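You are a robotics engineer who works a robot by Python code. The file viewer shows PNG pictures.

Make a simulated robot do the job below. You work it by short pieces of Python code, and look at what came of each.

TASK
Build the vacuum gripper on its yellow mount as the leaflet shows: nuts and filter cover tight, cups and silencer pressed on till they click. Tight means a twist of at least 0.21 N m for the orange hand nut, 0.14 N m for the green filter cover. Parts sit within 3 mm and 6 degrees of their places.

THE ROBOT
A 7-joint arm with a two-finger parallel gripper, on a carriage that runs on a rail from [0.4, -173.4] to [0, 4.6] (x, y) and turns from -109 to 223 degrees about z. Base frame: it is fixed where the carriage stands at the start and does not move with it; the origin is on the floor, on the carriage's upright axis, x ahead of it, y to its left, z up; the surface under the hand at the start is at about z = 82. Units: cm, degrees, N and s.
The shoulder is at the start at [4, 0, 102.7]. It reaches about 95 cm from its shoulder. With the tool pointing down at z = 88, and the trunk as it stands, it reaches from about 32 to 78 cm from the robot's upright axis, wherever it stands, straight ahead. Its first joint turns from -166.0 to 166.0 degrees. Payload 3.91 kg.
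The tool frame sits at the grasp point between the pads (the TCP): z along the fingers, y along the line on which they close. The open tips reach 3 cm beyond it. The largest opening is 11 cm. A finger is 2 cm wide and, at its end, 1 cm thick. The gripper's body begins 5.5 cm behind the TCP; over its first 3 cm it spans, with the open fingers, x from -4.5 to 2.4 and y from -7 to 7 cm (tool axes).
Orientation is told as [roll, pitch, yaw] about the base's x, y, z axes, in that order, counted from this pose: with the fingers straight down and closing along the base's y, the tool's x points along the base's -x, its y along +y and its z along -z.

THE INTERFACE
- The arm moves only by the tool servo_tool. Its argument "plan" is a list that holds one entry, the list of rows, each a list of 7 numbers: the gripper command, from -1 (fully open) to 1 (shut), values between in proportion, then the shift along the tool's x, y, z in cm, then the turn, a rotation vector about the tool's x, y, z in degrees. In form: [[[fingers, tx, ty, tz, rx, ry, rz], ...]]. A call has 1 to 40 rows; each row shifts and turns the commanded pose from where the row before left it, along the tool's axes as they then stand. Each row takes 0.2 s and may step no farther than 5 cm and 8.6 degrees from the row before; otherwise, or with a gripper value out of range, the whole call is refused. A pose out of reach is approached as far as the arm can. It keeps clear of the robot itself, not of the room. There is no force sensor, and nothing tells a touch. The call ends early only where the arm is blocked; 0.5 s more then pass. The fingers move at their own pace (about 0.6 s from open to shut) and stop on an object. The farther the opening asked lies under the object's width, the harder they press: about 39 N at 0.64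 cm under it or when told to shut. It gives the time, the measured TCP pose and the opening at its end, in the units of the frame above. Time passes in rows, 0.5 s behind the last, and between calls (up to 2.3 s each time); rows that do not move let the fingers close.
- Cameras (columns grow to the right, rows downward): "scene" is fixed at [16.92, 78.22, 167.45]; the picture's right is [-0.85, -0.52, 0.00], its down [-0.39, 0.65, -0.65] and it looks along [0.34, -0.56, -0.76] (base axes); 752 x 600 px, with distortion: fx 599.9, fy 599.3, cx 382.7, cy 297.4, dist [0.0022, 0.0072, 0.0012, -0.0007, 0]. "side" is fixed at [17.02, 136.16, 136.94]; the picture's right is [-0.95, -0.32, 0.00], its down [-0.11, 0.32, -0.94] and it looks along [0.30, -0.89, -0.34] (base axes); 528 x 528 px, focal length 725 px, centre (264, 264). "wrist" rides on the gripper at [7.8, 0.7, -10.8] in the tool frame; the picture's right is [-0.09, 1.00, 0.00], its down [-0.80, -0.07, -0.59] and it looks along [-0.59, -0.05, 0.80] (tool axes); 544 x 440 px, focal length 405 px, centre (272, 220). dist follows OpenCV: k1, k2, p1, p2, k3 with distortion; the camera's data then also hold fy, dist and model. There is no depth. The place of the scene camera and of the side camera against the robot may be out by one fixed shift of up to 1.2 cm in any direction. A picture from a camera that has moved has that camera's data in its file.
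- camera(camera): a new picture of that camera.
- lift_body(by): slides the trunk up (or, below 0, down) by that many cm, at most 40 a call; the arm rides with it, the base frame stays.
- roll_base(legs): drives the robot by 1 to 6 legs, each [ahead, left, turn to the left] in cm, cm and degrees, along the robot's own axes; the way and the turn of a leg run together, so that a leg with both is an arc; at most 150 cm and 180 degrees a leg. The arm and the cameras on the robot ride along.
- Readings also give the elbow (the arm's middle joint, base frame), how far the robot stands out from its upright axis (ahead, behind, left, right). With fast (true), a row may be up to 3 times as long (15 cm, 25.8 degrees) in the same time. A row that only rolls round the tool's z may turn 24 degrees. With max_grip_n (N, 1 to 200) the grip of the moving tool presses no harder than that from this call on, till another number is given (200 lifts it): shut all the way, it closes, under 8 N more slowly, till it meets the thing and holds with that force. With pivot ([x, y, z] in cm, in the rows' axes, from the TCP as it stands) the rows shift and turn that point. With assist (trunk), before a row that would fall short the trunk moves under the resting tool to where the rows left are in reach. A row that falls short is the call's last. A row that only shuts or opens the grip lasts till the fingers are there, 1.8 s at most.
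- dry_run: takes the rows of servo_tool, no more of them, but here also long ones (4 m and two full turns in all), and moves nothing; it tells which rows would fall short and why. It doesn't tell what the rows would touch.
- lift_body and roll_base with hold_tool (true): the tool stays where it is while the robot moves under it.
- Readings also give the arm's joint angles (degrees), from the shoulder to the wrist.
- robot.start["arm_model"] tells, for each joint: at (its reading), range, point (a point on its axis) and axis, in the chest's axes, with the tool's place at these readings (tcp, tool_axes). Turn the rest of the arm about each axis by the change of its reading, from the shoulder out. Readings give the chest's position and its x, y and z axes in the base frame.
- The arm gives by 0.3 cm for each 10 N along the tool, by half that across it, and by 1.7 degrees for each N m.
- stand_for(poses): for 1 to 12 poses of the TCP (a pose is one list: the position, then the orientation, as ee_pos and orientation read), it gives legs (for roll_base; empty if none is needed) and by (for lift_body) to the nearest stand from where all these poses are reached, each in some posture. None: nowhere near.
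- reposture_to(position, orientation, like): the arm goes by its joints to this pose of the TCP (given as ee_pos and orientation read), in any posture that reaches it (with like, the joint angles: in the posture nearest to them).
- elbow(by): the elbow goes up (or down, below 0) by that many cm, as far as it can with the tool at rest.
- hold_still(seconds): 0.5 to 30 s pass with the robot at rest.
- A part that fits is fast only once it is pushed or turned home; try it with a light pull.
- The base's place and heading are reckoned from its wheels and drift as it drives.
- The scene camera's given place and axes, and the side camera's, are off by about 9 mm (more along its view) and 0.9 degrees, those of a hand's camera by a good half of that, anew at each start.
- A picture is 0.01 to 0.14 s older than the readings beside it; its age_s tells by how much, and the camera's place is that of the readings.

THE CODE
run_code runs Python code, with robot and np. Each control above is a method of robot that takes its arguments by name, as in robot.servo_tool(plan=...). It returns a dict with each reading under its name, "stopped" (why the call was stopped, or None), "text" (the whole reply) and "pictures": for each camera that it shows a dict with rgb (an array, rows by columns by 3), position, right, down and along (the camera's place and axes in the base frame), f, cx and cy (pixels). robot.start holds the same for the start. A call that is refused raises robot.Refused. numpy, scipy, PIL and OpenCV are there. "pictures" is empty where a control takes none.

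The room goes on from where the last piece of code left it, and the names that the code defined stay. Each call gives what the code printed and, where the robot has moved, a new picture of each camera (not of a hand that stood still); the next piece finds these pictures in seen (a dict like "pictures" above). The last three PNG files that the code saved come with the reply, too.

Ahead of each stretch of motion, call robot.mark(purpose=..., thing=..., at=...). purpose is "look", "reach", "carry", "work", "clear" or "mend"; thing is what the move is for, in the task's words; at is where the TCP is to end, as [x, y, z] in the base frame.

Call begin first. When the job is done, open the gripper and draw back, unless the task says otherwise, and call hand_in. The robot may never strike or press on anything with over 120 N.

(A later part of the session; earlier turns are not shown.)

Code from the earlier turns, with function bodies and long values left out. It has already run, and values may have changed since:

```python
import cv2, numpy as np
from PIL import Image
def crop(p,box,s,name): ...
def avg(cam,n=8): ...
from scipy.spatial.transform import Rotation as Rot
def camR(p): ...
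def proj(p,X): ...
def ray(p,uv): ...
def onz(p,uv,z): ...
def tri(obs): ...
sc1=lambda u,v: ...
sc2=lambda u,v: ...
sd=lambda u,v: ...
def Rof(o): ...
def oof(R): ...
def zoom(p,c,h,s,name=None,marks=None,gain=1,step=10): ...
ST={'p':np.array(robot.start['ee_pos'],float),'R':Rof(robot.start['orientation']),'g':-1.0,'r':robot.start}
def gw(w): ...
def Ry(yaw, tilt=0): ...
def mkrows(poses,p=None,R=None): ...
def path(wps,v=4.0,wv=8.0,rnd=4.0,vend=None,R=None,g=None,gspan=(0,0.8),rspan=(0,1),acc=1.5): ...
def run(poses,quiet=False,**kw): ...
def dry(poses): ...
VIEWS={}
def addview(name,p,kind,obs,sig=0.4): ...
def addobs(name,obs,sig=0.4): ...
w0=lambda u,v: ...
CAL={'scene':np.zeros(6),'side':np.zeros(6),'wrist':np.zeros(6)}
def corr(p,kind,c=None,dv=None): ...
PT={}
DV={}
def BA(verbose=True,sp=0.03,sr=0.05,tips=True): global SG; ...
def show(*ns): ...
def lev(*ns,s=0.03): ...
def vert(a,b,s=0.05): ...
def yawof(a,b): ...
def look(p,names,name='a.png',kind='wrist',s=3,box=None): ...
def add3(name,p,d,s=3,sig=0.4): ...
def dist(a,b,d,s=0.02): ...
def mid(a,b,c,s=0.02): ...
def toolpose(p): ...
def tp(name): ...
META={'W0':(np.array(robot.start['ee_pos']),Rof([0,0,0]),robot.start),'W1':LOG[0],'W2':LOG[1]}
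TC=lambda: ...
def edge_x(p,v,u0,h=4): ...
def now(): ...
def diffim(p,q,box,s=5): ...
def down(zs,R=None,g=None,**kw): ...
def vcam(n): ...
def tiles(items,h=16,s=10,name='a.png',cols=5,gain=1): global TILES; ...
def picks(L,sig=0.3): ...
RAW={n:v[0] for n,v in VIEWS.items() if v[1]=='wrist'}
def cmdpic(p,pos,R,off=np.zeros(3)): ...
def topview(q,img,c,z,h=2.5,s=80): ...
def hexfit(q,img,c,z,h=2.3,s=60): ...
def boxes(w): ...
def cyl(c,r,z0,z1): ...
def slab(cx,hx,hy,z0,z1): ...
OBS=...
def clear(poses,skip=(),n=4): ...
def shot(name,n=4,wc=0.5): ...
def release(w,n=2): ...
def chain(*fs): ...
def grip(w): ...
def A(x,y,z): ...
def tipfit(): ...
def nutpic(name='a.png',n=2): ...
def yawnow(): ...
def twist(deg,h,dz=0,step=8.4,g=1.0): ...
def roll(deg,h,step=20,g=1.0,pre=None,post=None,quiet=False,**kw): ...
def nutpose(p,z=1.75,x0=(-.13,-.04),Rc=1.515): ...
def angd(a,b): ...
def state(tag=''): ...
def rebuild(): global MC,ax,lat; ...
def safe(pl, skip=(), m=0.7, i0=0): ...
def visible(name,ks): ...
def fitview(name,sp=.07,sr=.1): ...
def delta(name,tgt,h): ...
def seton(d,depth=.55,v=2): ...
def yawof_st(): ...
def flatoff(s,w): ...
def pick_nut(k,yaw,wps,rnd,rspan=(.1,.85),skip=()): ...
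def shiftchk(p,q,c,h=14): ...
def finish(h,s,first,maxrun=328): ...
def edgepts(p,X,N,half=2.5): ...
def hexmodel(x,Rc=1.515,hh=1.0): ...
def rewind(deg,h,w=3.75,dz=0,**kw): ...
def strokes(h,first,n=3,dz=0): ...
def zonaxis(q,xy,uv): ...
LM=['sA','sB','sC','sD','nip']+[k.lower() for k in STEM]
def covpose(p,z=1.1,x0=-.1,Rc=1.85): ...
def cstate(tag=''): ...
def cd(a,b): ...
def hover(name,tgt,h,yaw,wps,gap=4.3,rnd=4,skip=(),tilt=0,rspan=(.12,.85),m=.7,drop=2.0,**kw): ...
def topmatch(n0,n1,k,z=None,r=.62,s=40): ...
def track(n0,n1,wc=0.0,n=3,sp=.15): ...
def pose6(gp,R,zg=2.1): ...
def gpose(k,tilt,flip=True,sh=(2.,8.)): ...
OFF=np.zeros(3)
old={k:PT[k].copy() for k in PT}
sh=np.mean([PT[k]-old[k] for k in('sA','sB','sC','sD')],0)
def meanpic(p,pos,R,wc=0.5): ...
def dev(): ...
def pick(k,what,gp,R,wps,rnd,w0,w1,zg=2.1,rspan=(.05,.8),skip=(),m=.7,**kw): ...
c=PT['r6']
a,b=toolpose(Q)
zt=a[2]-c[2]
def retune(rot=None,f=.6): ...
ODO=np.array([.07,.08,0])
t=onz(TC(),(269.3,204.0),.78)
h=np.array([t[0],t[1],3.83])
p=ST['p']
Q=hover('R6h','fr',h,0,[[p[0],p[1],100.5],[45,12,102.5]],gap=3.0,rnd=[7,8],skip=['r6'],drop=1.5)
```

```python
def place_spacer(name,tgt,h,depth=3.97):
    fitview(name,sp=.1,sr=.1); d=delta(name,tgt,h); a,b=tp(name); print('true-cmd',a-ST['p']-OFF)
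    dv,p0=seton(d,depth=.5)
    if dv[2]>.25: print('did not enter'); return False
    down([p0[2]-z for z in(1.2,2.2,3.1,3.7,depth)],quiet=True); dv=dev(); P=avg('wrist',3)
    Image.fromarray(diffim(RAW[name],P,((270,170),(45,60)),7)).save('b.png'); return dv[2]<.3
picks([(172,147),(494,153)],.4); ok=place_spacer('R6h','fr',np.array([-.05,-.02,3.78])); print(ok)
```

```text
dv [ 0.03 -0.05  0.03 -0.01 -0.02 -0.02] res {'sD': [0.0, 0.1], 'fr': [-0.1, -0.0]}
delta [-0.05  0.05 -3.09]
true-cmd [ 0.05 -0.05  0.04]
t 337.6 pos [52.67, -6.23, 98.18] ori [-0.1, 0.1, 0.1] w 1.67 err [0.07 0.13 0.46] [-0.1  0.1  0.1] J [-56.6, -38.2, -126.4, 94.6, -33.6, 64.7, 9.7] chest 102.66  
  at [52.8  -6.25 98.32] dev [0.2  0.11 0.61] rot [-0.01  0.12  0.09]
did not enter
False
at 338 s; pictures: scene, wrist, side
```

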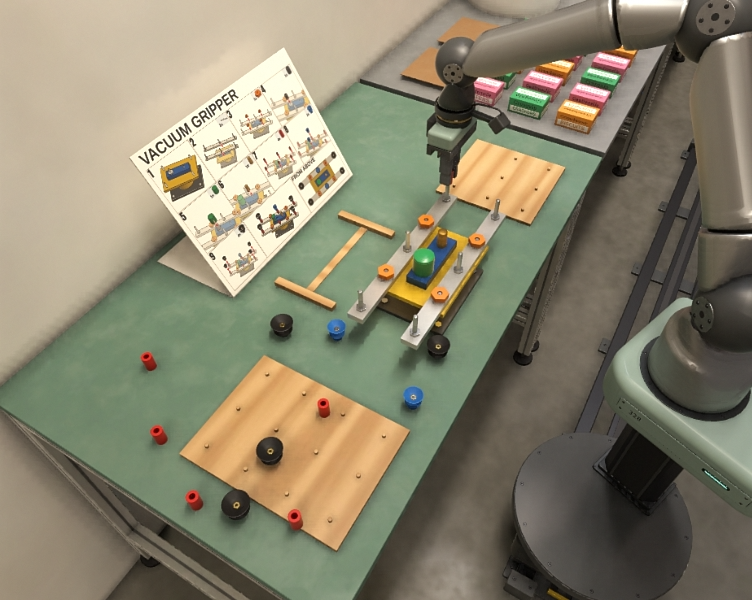

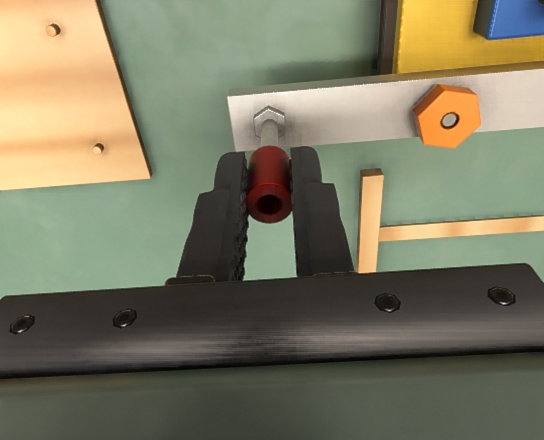

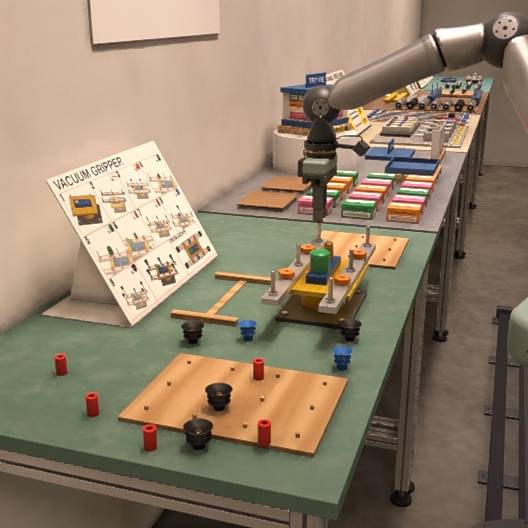

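```python
h=np.array([-.05,-.02,3.78])
a,b=track('R6h','R6a'); print('bottom',a+b@h,PT['fr'])
a0,b0=tp('R6h'); print('hover bottom',a0+b0@h, ST['p'])
Image.fromarray(diffim(RAW['R6h'],RAW['R6a'],((270,150),(45,70)),7)).save('b.png')
# the stem's collar from both views, seen from above
for n in('R6h','R6a'): 
    im=topview(vcam(n),RAW[n]['f32'],PT['fr'],90.48,1.5,120); cv2.drawMarker(im,(180,180),(0,255,255),0,12); globals()['im'+n]=im
Image.fromarray(np.hstack([imR6h,imR6a])).save('a.png')
```

```text
match {'sD': 0.98, 'fr': 0.33} dv [-0.13 -0.13 -0.11 -0.03  0.03 -0.  ] res {'sD': [-0.0, -0.0]}
  true [52.66 -6.38 98.21] true-cmd [ 0.07 -0.03  0.5 ]
bottom [52.7  -6.41 94.43] [52.69 -6.42 94.47]
hover bottom [52.75 -6.47 97.56] [52.6  -6.36 97.72]
at 338 s; pictures: b.png, a.png
```

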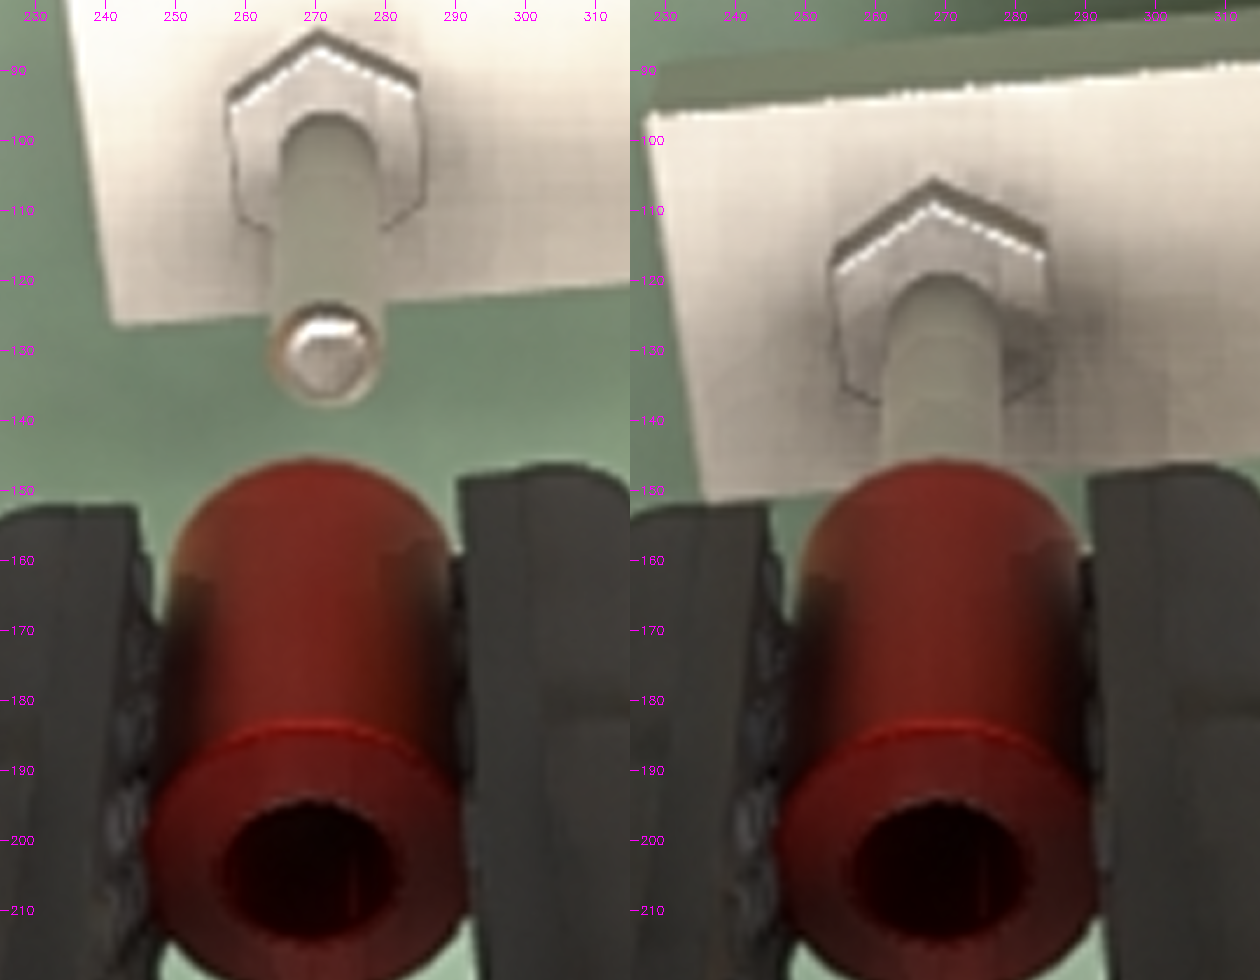

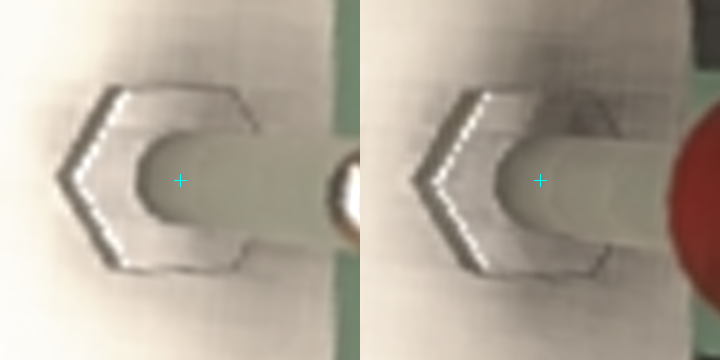

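```python
D=avg('side',12); S=avg('scene',12)
ud=proj(corr(D,'side'),PT['fr'])[0]; us=proj(corr(S,'scene'),PT['fr'])[0]; print(ud,us)
Image.fromarray(np.hstack([zoom(D,ud,(12,14),28,marks=ud,gain=1.3),zoom(S,us,(12,14),28,marks=us,gain=1.3)])).save('a.png')
x0=int(round(ud[0]))-7
for v in range(int(ud[1])-6,int(ud[1])+8): print(v,D['f32'][v,x0:x0+15].mean(1).round().astype(int))
print(x0)
```

```text
[319.17 221.49] [447.8  182.24]
215 [118  65  54  57  58  58  57  56  58  62  62  50  52  53  78]
216 [122  65  55  58  59  58  57  58  59  62  58  42  33  76 136]
217 [119  65  57  59  60  59  59  59  62  61  61  78  86 125 154]
218 [113  61  55  59  58  59  58  59  62  60  85 163 172 161 156]
219 [127  68  56  57  58  58  58  58  58  55  84 166 173 161 156]
220 [108  72  67  59  57  57  58  57  57  50  81 161 172 165 162]
221 [ 58  57  65  55  41  37  42  39  40  41  69 128 151 163 161]
222 [86 88 91 86 77 58 49 45 48 65 60 60 68 75 72]
223 [141 143 145 150 150 120 102  93  99 128 111  89  86  85  70]
224 [139 139 141 143 144 119 106  93 101 142 150 150 152 152 152]
225 [138 139 138 139 140 119 111 101 101 137 144 144 146 146 146]
226 [140 140 139 140 140 119 117 108 105 138 141 139 139 139 140]
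227 [143 140 138 138 140 123 119 108 107 143 145 143 141 139 139]
228 [140 138 135 136 136 126 119 108 106 141 141 140 139 137 137]
312
at 338 s; pictures: a.png
```

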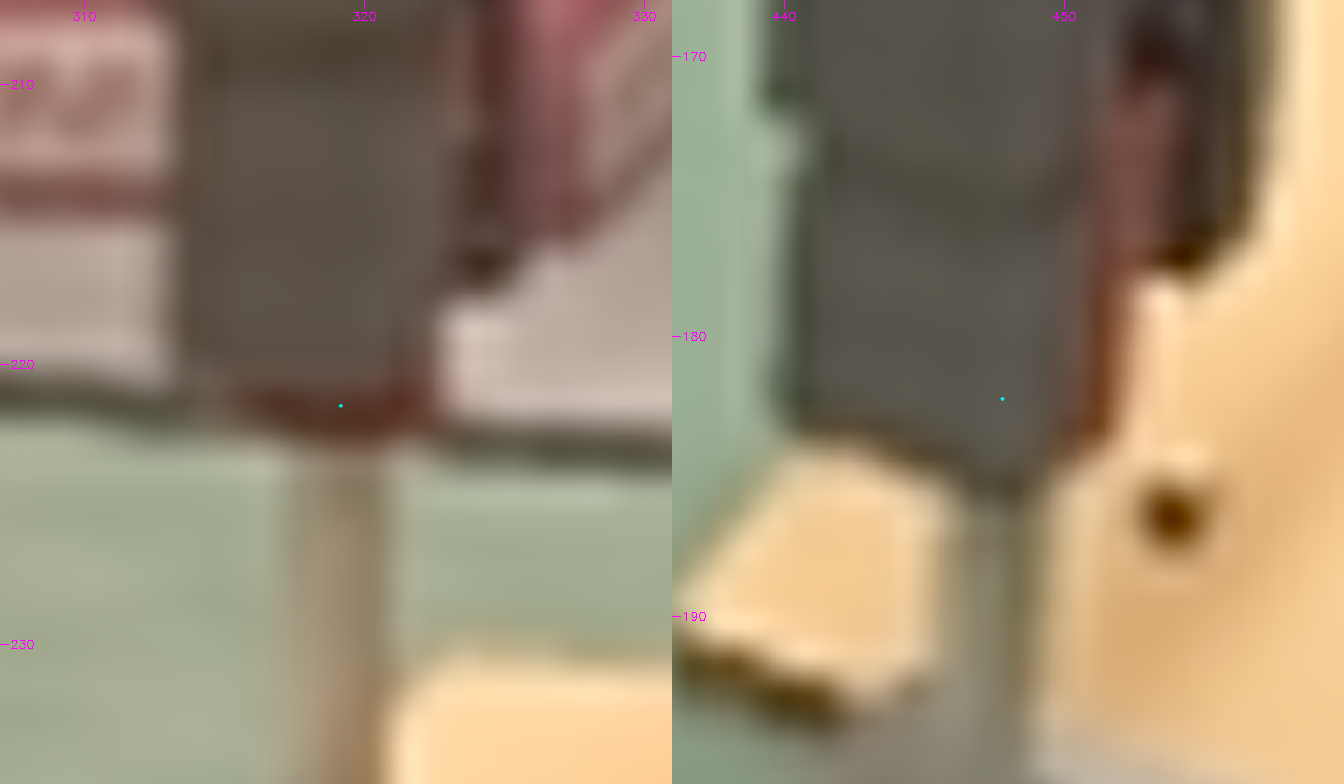

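```python
import inspect
Pw=avg('wrist',4); Ps=avg('side',8); Pc=avg('scene',8)
Image.fromarray(cv2.resize(Pw['rgb'],None,fx=2,fy=2,interpolation=cv2.INTER_CUBIC)).save('a.png')
Image.fromarray(cv2.resize(Pc['rgb'],None,fx=1.6,fy=1.6,interpolation=cv2.INTER_CUBIC)).save('b.png')
Image.fromarray(cv2.resize(Ps['rgb'],None,fx=2,fy=2,interpolation=cv2.INTER_CUBIC)).save('c.png')
```

```text
at 338 s; pictures: a.png, b.png, c.png
```

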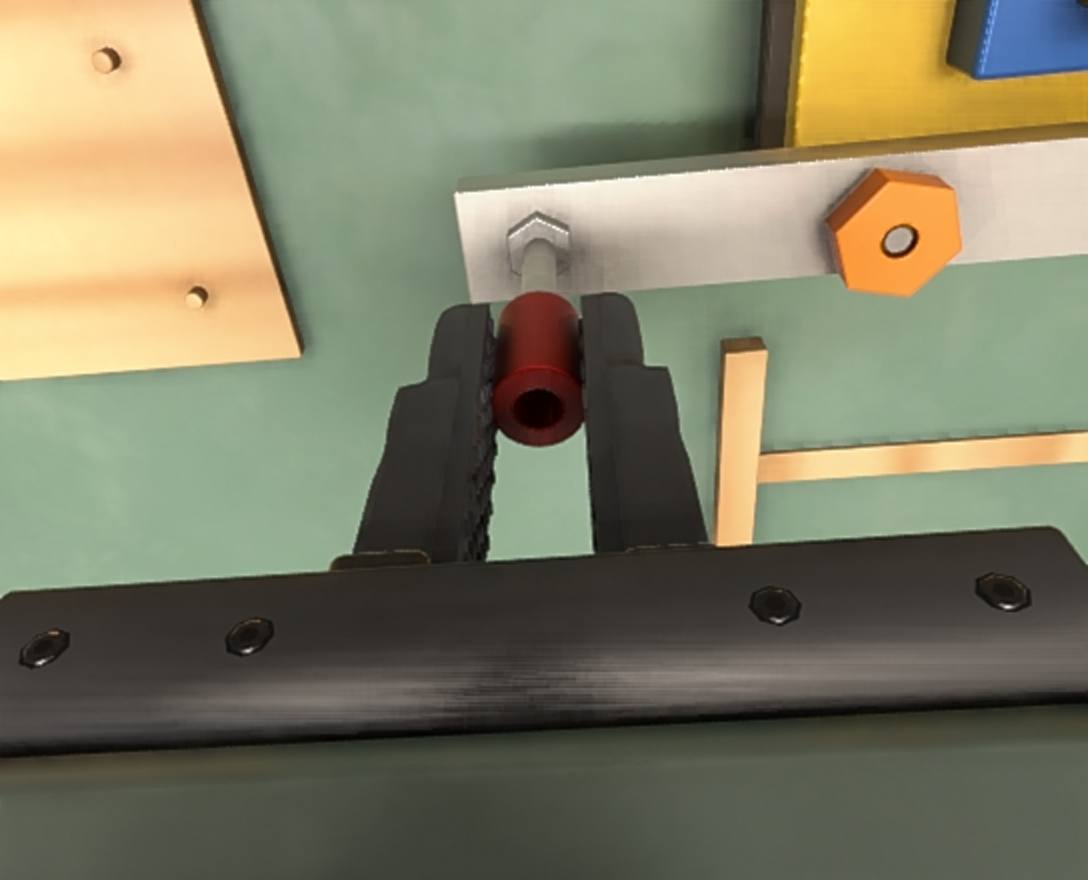

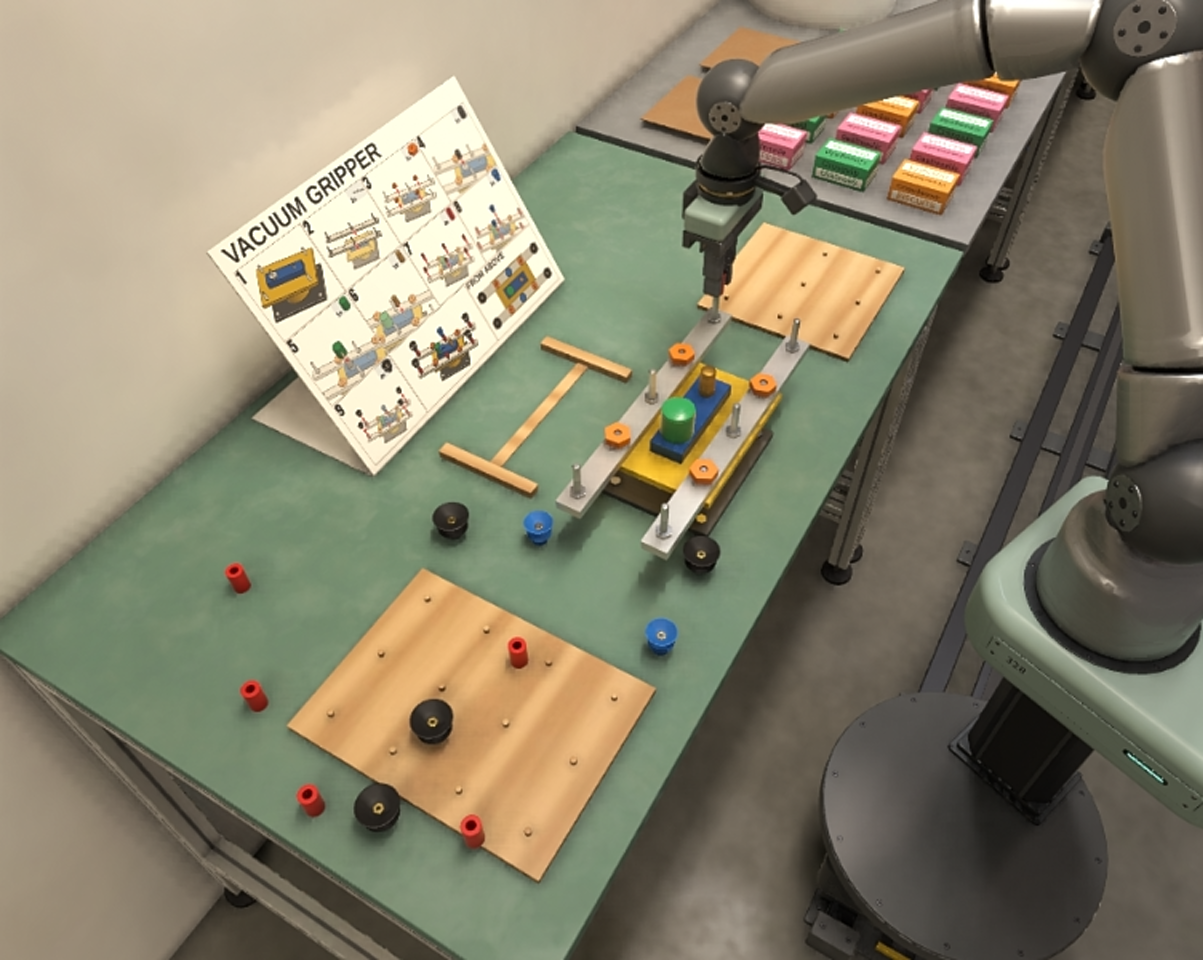

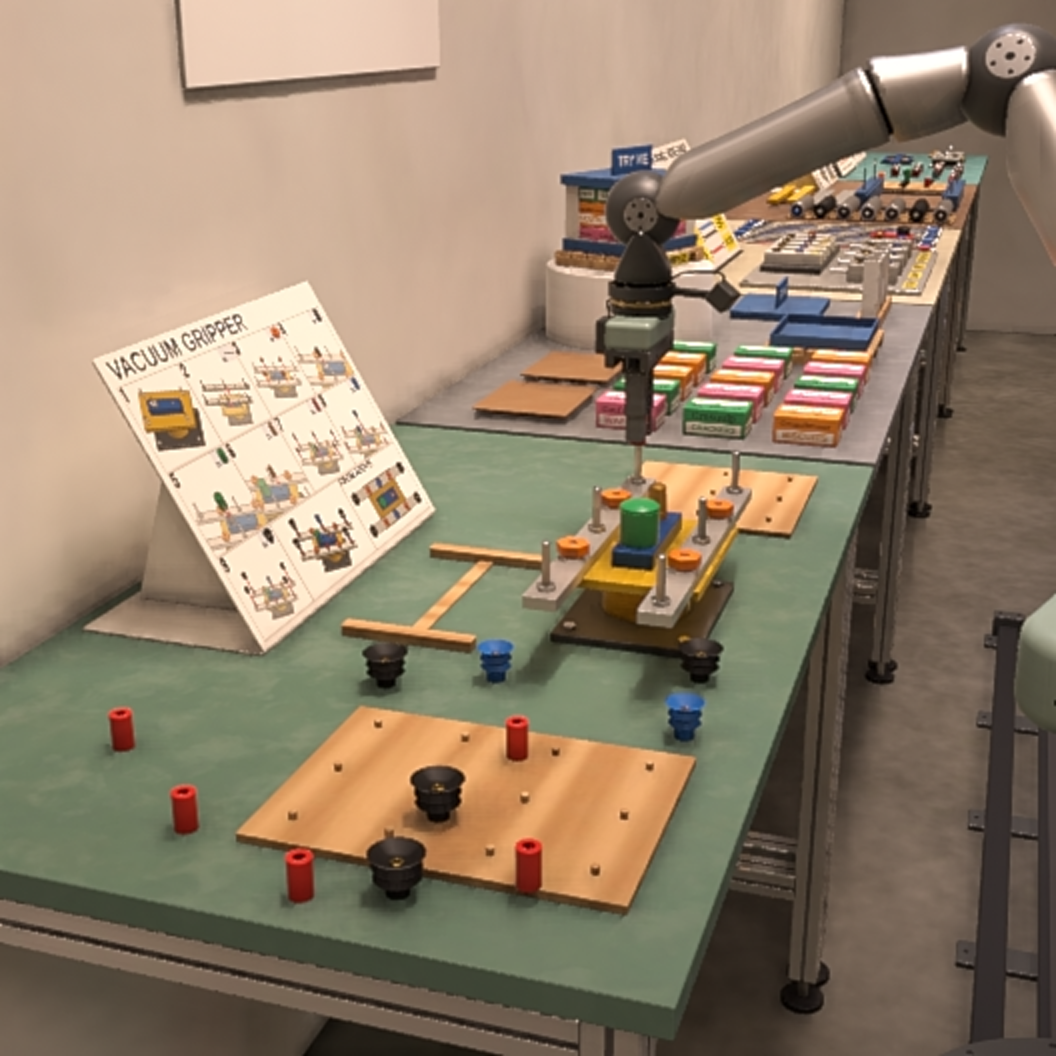

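```python
p0=ST['p'].copy()
robot.mark(purpose='mend',thing='red spacer',at=[52.5,-6.36,97.7])
run([(np.array([p0[0]+dx,p0[1],z]),ST['R'],1) for dx,z in [(-.03,98.08),(-.09,98.08),(-.15,98.06),(-.21,98.03),(-.18,97.9),(-.12,97.72)]])
dev(); P=avg('wrist',4)
Image.fromarray(diffim(Pw,P,((270,160),(45,70)),7)).save('a.png')
```

```text
t 339.0 pos [52.52, -6.21, 97.82] ori [0.1, -0.1, 0.2] w 1.67 err [0.04 0.15 0.1 ] [ 0.1 -0.1  0.2] J [-56.2, -38.2, -126.3, 95.4, -33.6, 64.0, 9.8] chest 102.71  
  at [52.5  -6.19 97.86] dev [0.02 0.17 0.14] rot [ 0.05 -0.03  0.25]
at 339 s; pictures: scene, wrist, side, a.png
```

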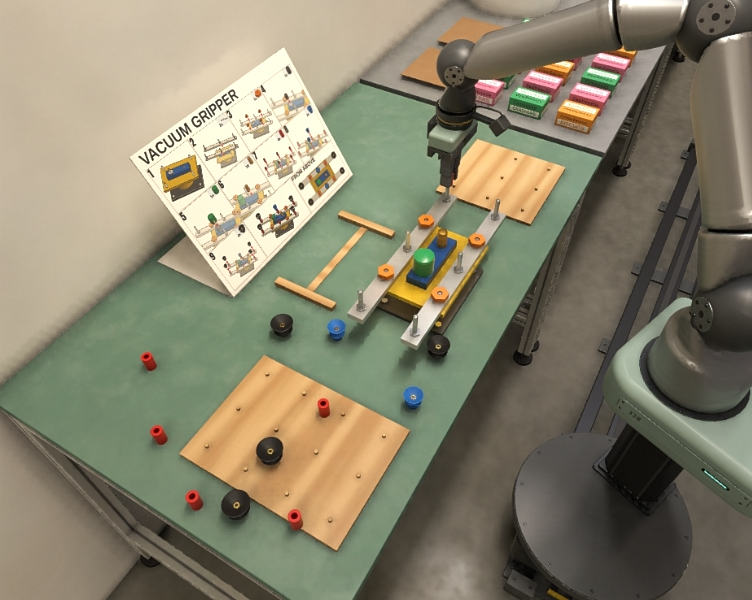

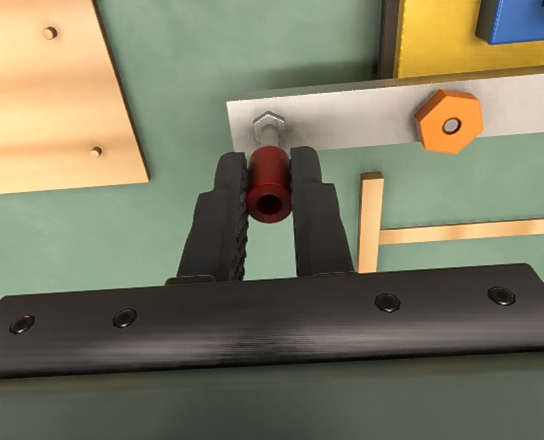

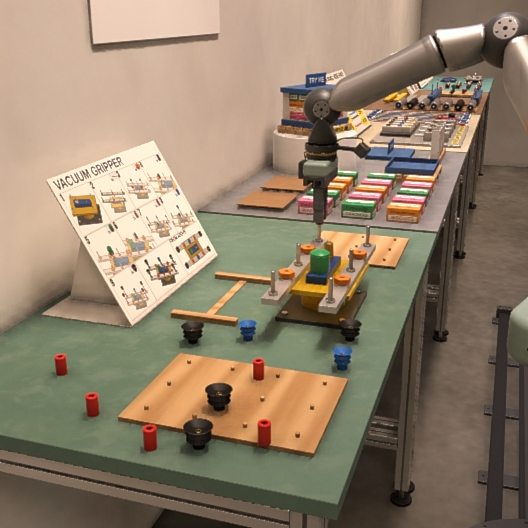

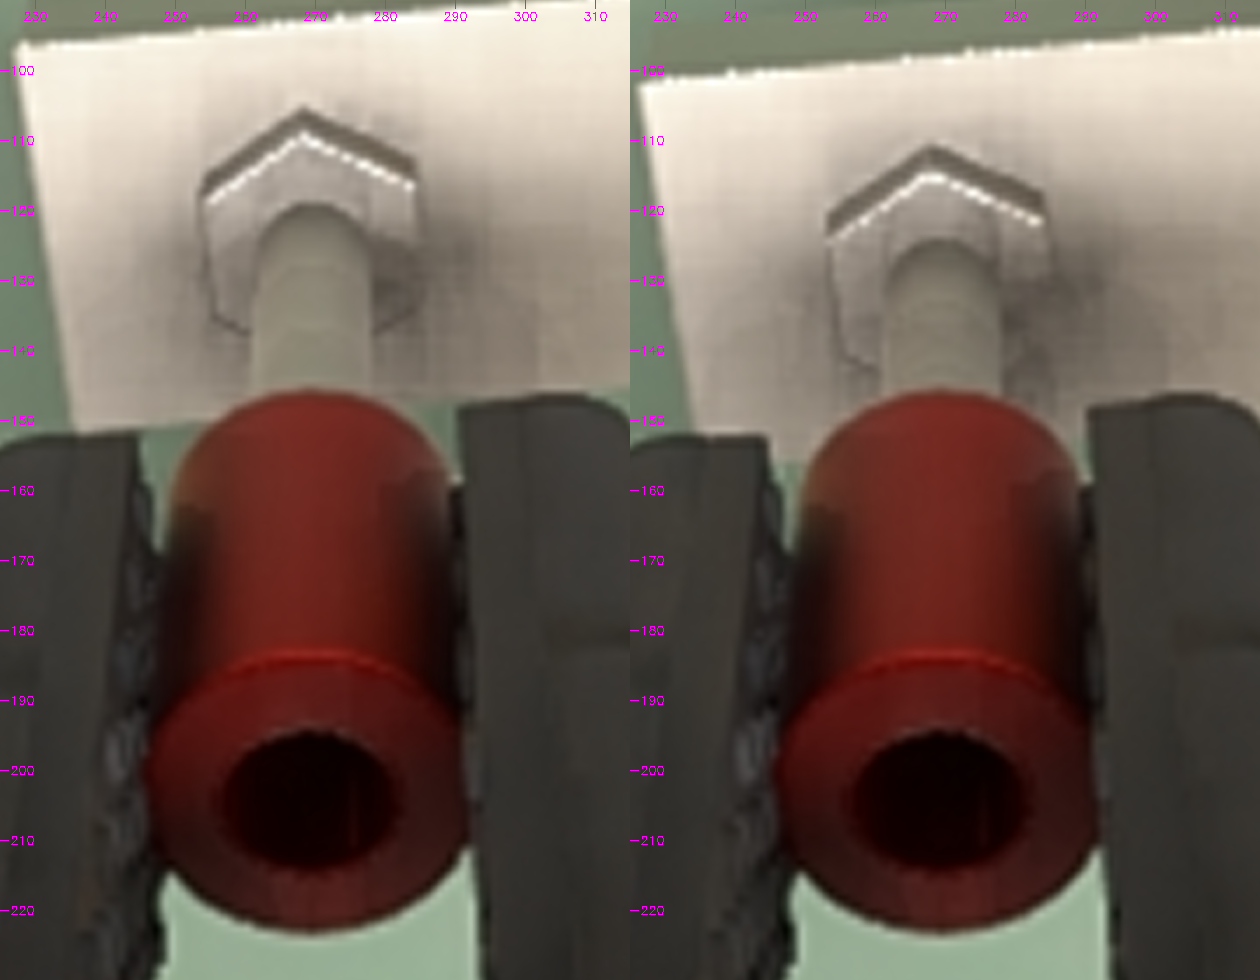

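```python
print([ (n,list(VIEWS[n][2])) for n in list(VIEWS)[-4:]])
a,b=track('R6h','R6i')
print('implied h',b.T@(np.r_[PT['fr'][:2],a[2]-3.78]-a))
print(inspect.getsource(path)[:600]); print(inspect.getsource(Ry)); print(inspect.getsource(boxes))
```

```text
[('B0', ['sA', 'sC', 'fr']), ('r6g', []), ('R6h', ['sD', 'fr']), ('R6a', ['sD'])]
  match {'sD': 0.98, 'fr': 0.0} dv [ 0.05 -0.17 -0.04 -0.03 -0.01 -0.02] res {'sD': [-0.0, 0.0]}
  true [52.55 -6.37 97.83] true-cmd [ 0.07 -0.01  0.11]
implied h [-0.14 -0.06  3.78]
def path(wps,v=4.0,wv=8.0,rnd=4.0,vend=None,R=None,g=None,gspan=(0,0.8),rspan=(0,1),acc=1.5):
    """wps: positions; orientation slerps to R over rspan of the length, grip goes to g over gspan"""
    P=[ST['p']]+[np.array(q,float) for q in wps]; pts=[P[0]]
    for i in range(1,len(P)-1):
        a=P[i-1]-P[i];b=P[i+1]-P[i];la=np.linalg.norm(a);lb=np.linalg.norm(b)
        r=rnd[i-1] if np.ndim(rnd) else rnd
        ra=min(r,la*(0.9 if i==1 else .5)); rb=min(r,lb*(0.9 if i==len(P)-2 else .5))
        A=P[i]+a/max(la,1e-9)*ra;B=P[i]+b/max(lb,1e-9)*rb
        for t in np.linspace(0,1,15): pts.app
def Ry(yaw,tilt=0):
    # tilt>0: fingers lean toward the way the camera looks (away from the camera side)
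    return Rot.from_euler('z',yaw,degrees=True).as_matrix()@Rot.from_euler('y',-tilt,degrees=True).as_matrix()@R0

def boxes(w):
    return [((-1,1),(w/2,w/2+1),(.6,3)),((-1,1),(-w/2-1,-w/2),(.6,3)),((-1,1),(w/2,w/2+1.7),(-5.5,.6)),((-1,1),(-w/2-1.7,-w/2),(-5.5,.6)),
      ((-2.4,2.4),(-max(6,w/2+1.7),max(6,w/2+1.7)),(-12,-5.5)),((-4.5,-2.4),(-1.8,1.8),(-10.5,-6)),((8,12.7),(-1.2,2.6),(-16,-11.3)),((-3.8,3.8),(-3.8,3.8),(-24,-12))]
at 339 s; pictures: none, as the robot has not moved
```

```python
def circ(c,r,ax=(0,0,1),n=72):
    ax=np.array(ax,float)/np.linalg.norm(ax); e1=np.cross([0,1,0],ax); e1/=np.linalg.norm(e1); e2=np.cross(ax,e1); t=np.linspace(0,2*np.pi,n,endpoint=False)
    return np.array(c)+r*(np.cos(t)[:,None]*e1+np.sin(t)[:,None]*e2)
for hx,hz in [(-.03,3.74),(-.15,3.74),(-.05,3.78)]:
    for r in (.85,):
        bo=proj(TC(),circ([hx,-.02,hz],r)); to=proj(TC(),circ([hx,-.02,hz-3],r)); hi=proj(TC(),circ([hx,-.02,hz-3],.45))
        print(hx,hz,'bottom vmin',bo[:,1].min().round(1),'top v',to[:,1].min().round(1),to[:,1].max().round(1),'u',to[:,0].min().round(1),to[:,0].max().round(1),'hole',hi[:,1].min().round(1),hi[:,1].max().round(1),hi[:,0].min().round(1),hi[:,0].max().round(1))
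Image.fromarray(np.hstack([zoom(RAW['R6h'],(270,185),(30,45),11,gain=1.6),zoom(RAW['R6i'],(270,185),(30,45),11,gain=1.6)])).save('a.png')
```

```text
-0.03 3.74 bottom vmin 145.9 top v 184.3 223.1 u 245.7 292.6 hole 193.9 214.4 256.7 281.5
-0.15 3.74 bottom vmin 148.5 top v 187.2 225.6 u 246.1 292.8 hole 196.7 217.0 257.1 281.8
-0.05 3.78 bottom vmin 145.9 top v 184.2 222.9 u 245.8 292.6 hole 193.8 214.2 256.8 281.6
at 339 s; pictures: a.png
```

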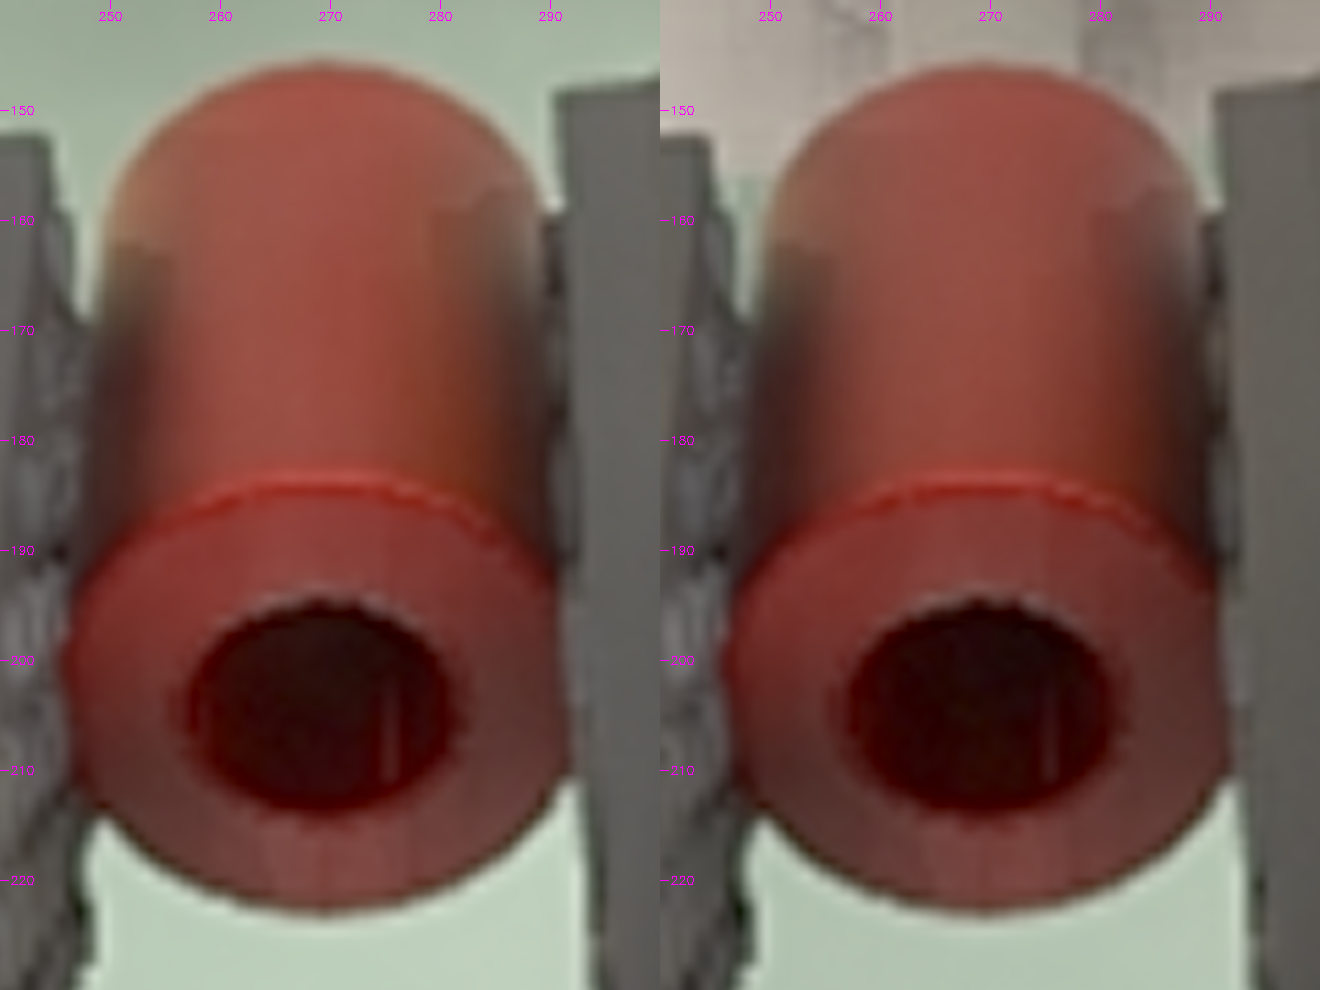

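```python
for zt in (7.73,7.35):
    for hx in (-.03,.07,.17):
        print(zt,hx,proj(TC(),circ([hx,-.02,zt],.4))[:,1].min().round(1))
Image.fromarray(np.hstack([zoom(Pw,(270,125),(22,25),14,gain=1.),zoom(RAW['R6i'],(270,125),(22,25),14,gain=1.)])).save('a.png')
print(tp('R6h')[0],META['R6h'][0],DV['R6h'],VIEWS['R6h'][2])
```

```text
7.73 -0.03 118.1
7.73 0.07 116.2
7.73 0.17 114.2
7.35 -0.03 121.2
7.35 0.07 119.2
7.35 0.17 117.3
[ 52.7   -6.46 101.34] [ 52.65  -6.41 101.3 ] [ 0.03 -0.05  0.03 -0.01 -0.02 -0.02] {'sD': (array([430.2,  95.7]), 0.4), 'fr': (array([271.4, 132.3]), 0.4)}
at 339 s; pictures: a.png
```

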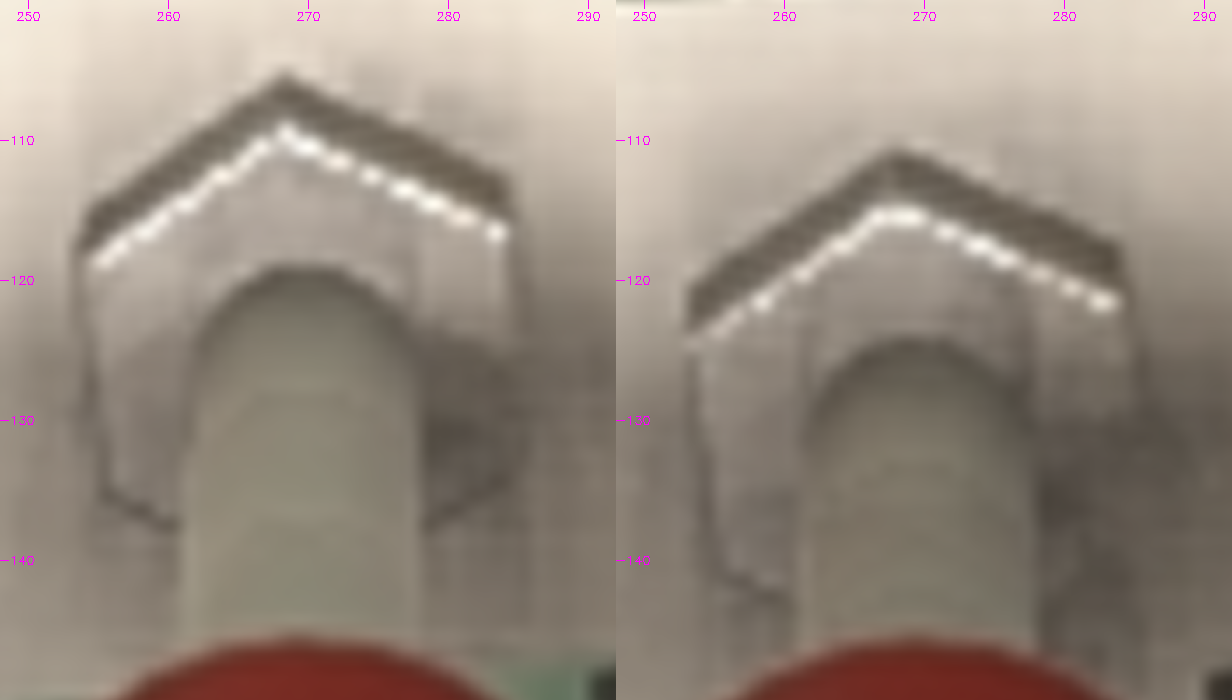

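```python
robot.mark(purpose='carry',thing='red spacer',at=[52.52,-6.36,94.2])
run([(np.array([52.52,-6.36,z]),ST['R'],1) for z in (97.2,96.3,95.4,94.7,94.35,94.15)])
dev(); a,b=track('R6h','R6j')
Image.fromarray(diffim(RAW['R6i'],RAW['R6j'],((270,170),(45,60)),7)).save('a.png')
```

```text
t 340.5 pos [52.53, -6.33, 94.3] ori [0.1, -0.2, 0.1] w 1.67 err [0.01 0.03 0.15] [ 0.1 -0.2  0.1] J [-55.7, -42.1, -125.3, 97.2, -38.5, 61.4, 13.2] chest 102.66  
  at [52.62 -6.3  94.43] dev [0.1  0.06 0.28] rot [ 0.09 -0.03  0.11]
  match {'sD': 0.96, 'fr': 0.4} dv [-0.   -0.08 -0.04 -0.02  0.   -0.01] res {'sD': [-0.0, -0.0]}
  true [52.61 -6.38 94.39] true-cmd [ 0.09 -0.02  0.24]
at 341 s; pictures: scene, wrist, side, a.png
```

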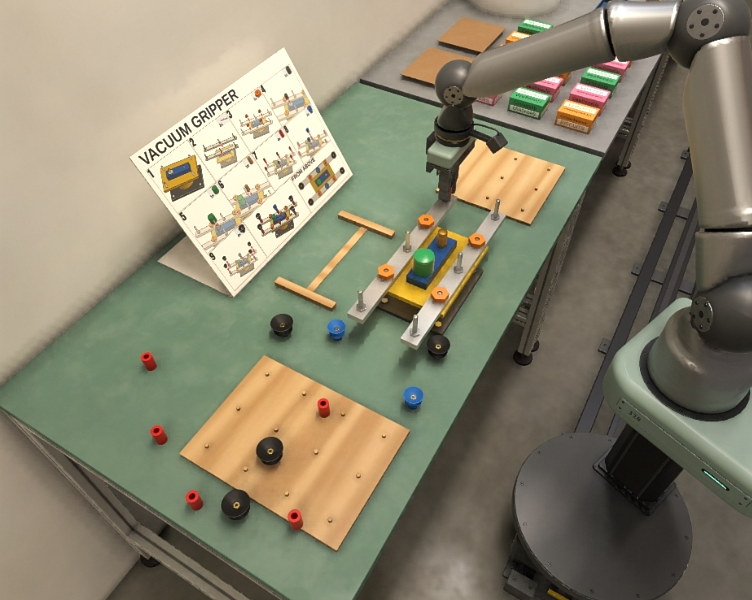

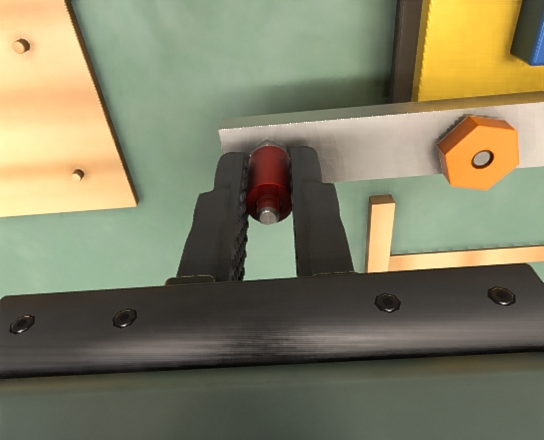

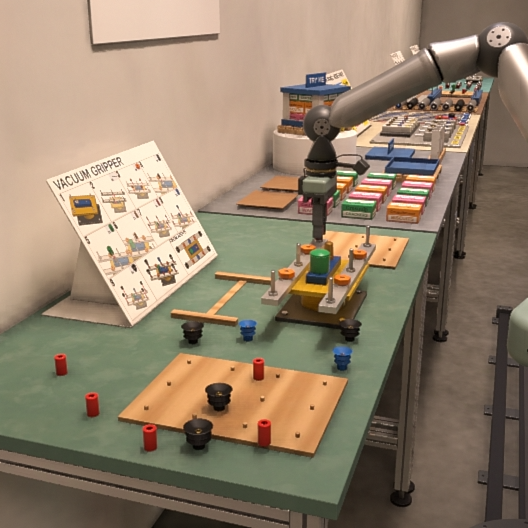

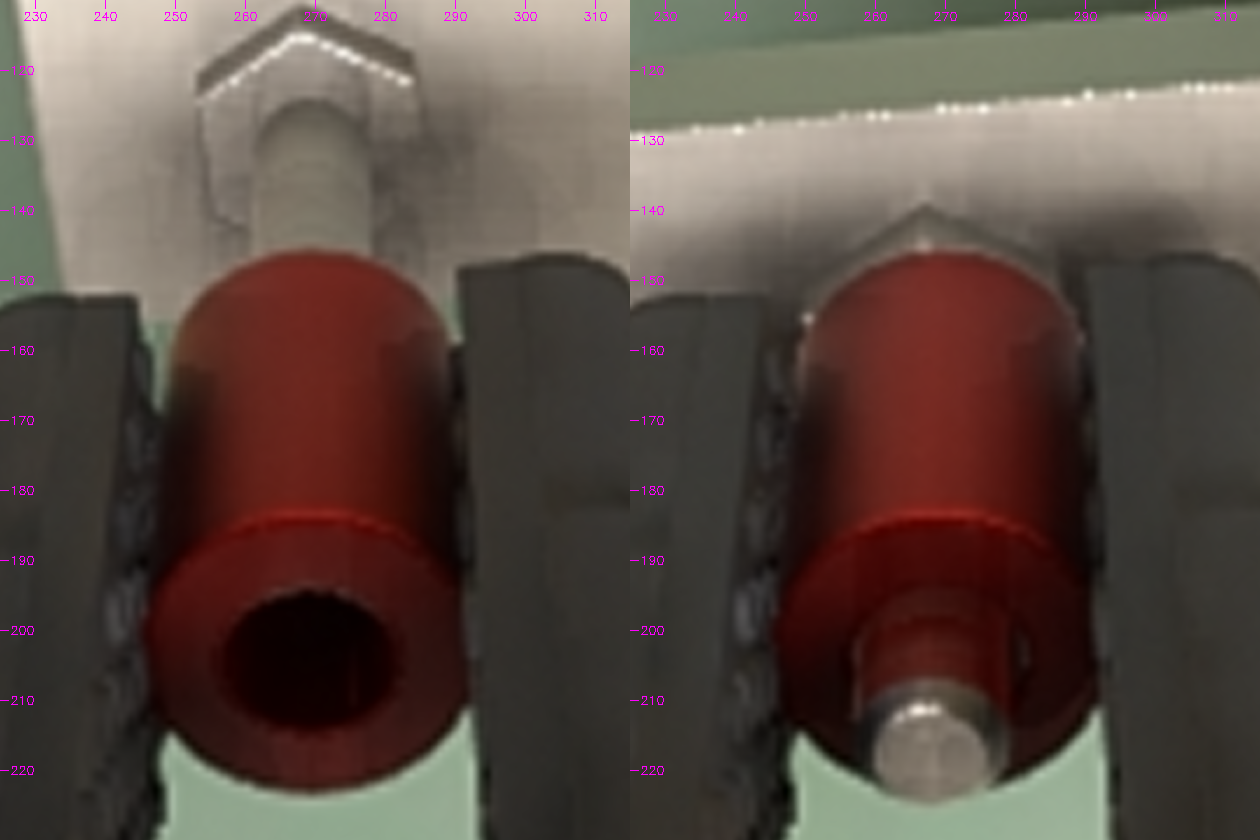

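```python
print('tip z in tool',zonaxis(TC(),[-.05,-.06],[268,218]))
def cyl(c,r,z0,z1,n=12,m=4):
    t=np.linspace(0,2*np.pi,n,endpoint=False)
    return np.array([[c[0]+r*np.cos(a),c[1]+r*np.sin(a),z] for a in t for z in np.linspace(z0,z1,m)]+[[c[0],c[1],z1]])
def placed(k,tgt):
    OBS.pop(k,None); K=tgt.upper(); OBS[K]=np.vstack([cyl(PT[tgt],.85,90.5,93.5),cyl(PT[tgt],.4,93.5,94.5,m=2)])
def approach(k,what,gp,R,wps,rnd,w0,pre=None,back=4.5,zg=2.1,rspan=(.1,.8),skip=(),m=.7,gspan=(.3,.7),**kw):
    """to a point on the way in, 'back' cm short of the grasp along the fingers"""
    T=np.array(gp)-R@[0.02,-.03,zg]-OFF; B=T-R[:,2]*back
    f=lambda:path(list(wps)+[B-R[:,2]*3.5,B],R=R,g=gw(w0),gspan=gspan,rspan=rspan,rnd=list(np.broadcast_to(rnd,len(wps)))+[4],vend=.6)
    pl=chain(pre,f) if pre else f()
    safe(pl,list(skip),m,i0=len(pre()) if pre else 0)
    if pre:
        n=len(pre()); robot.mark(purpose='clear',thing=CUR,at=[float(v) for v in pl[n-1][0]]); 
    return pl,T
placed('r6','fr')
c=PT['r5']; p=ST['p']
R=Ry(5)
T=np.array([c[0],c[1],c[2]-1.3])-R@[0.02,-.03,2.1]
pl=chain(lambda:release(3.4,2),lambda:path([p+[0,0,6.5],[50.5,24,101],T+[0,0,8],T+[0,0,4]],R=R,rnd=[3.5,8,4],rspan=(.2,.8),vend=.6))
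safe(pl,['FR'],.7)
print(clear(pl[2:6],[k for k in OBS if k!='FR']))
print(np.round([q[0] for q in pl],1))
```

```text
tip z in tool -0.06498755595693417
19 rows [('barF', (1.15, 0)), ('r5', (1.92, 0)), ('FL', (1.93, 1)), ('FM', (3.3, 0))] every row is in reach
[('FR', (0.79, 1))]
[[ 52.5  -6.4  94.2]
 [ 52.5  -6.4  94.2]
 [ 52.5  -6.4  95.5]
 [ 52.5  -6.2  98.3]
 [ 52.3  -3.4 100.7]
 [ 52.1   0.6 100.7]
 [ 51.8   4.6 100.8]
 [ 51.5   8.5 100.8]
 [ 51.3  12.5 100.9]
 [ 51.   16.5 100.9]
 [ 50.7  20.5 100.7]
 [ 50.5  24.5 100.2]
 [ 50.3  28.4  99.3]
 [ 50.1  32.2  98.1]
 [ 50.   35.9  96.7]
 [ 49.8  39.3  95.4]
 [ 49.7  41.3  93.4]
 [ 49.7  41.8  91.6]
 [ 49.7  41.8  90.6]]
at 341 s; pictures: scene, wrist, side
```

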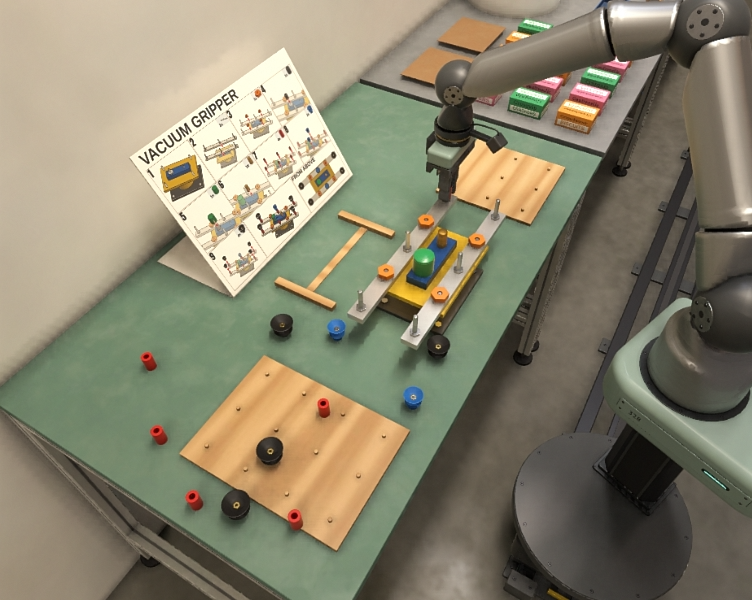

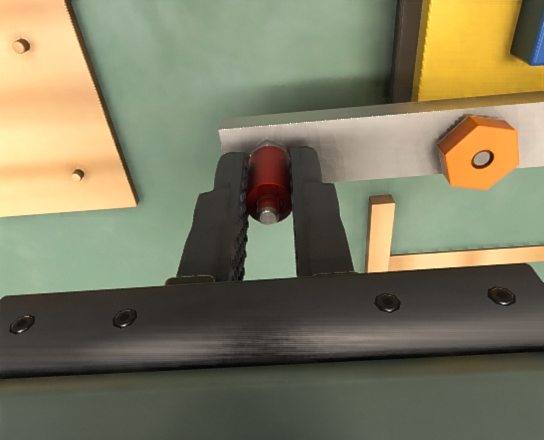

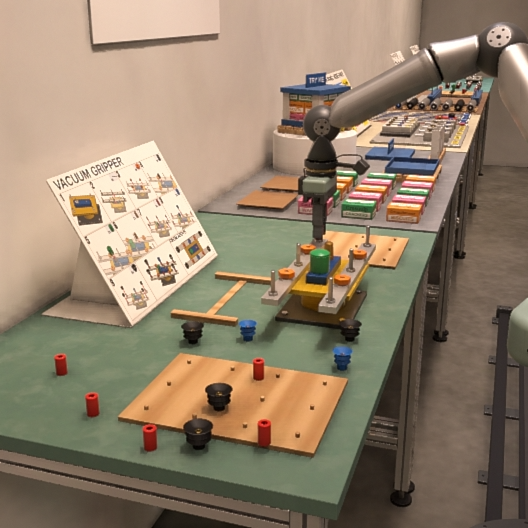

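```python
def letgo(what,w,up=4.6,n=2,name=None):
    p=ST['p'].copy(); u=np.array([0,0,up]) if np.ndim(up)==0 else np.array(up)
    pl=chain(lambda:release(w,n),lambda:path([p+u],v=2.5,vend=1.2))
    robot.mark(purpose='clear',thing=what,at=[float(v) for v in p+u]); run(pl)
    if name: addview(name,shot(name),'wrist',{})
letgo('red spacer',3.4,name='R6r')
c=PT['r5']; p=ST['p']; R=Ry(5)
T=np.array([c[0],c[1],c[2]-1.3])-R@[0.02,-.03,2.1]
pl=path([p+[0,4,2.2],[50.5,26,101],T+[0,0,8],T+[0,0,4]],R=R,rnd=[3,8,4],rspan=(.2,.8),vend=.6)
safe(pl,[],.7)
robot.mark(purpose='reach',thing='red spacer',at=[float(v) for v in T]); run(pl); dev()
addview('r5a',shot('r5a'),'wrist',{})
def outline(name,c,r=.85,L=3.,hole=.45,h=40,s=8,q=None,ax=(0,0,1)):
    q=q or vcam(name); c=np.array(c,float); ax=np.array(ax,float); uv=proj(q,c-ax*L/2)[0]
    pts=np.vstack([proj(q,circ(c,r,ax,24)),proj(q,circ(c,hole,ax,12)),proj(q,circ(c-ax*L,r,ax,24))])
    return zoom(RAW[name],uv,(h,h),s,marks=pts,gain=1.3)
Image.fromarray(np.hstack([outline('R6r',np.r_[PT['fr'][:2],93.48]),outline('r5a',c)])).save('a.png')
```

```text
t 342.2 pos [52.45, -6.08, 98.78] ori [0.1, -0.2, 0.1] w 3.34 err [-0.07  0.28  0.03] [ 0.1 -0.2  0.1] J [-54.1, -39.1, -122.3, 94.9, -35.6, 66.1, 11.5] chest 102.73  
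16 rows [('FR', (1.89, 1)), ('r5', (1.92, 0)), ('FL', (2.2, 1)), ('FM', (3.47, 0))] every row is in reach
t 345.7 pos [49.86, 42.18, 90.52] ori [-0.1, 0.2, 5.0] w 3.34 err [ 0.17  0.38 -0.09] [-0.12  0.19  0.  ] J [-111.9, -53.2, -126.2, 84.9, -45.4, 65.5, 59.8] chest 102.76  
  at [49.91 42.1  90.64] dev [0.22 0.3  0.02] rot [-0.13  0.1  -0.  ]
at 346 s; pictures: scene, wrist, side, a.png
```

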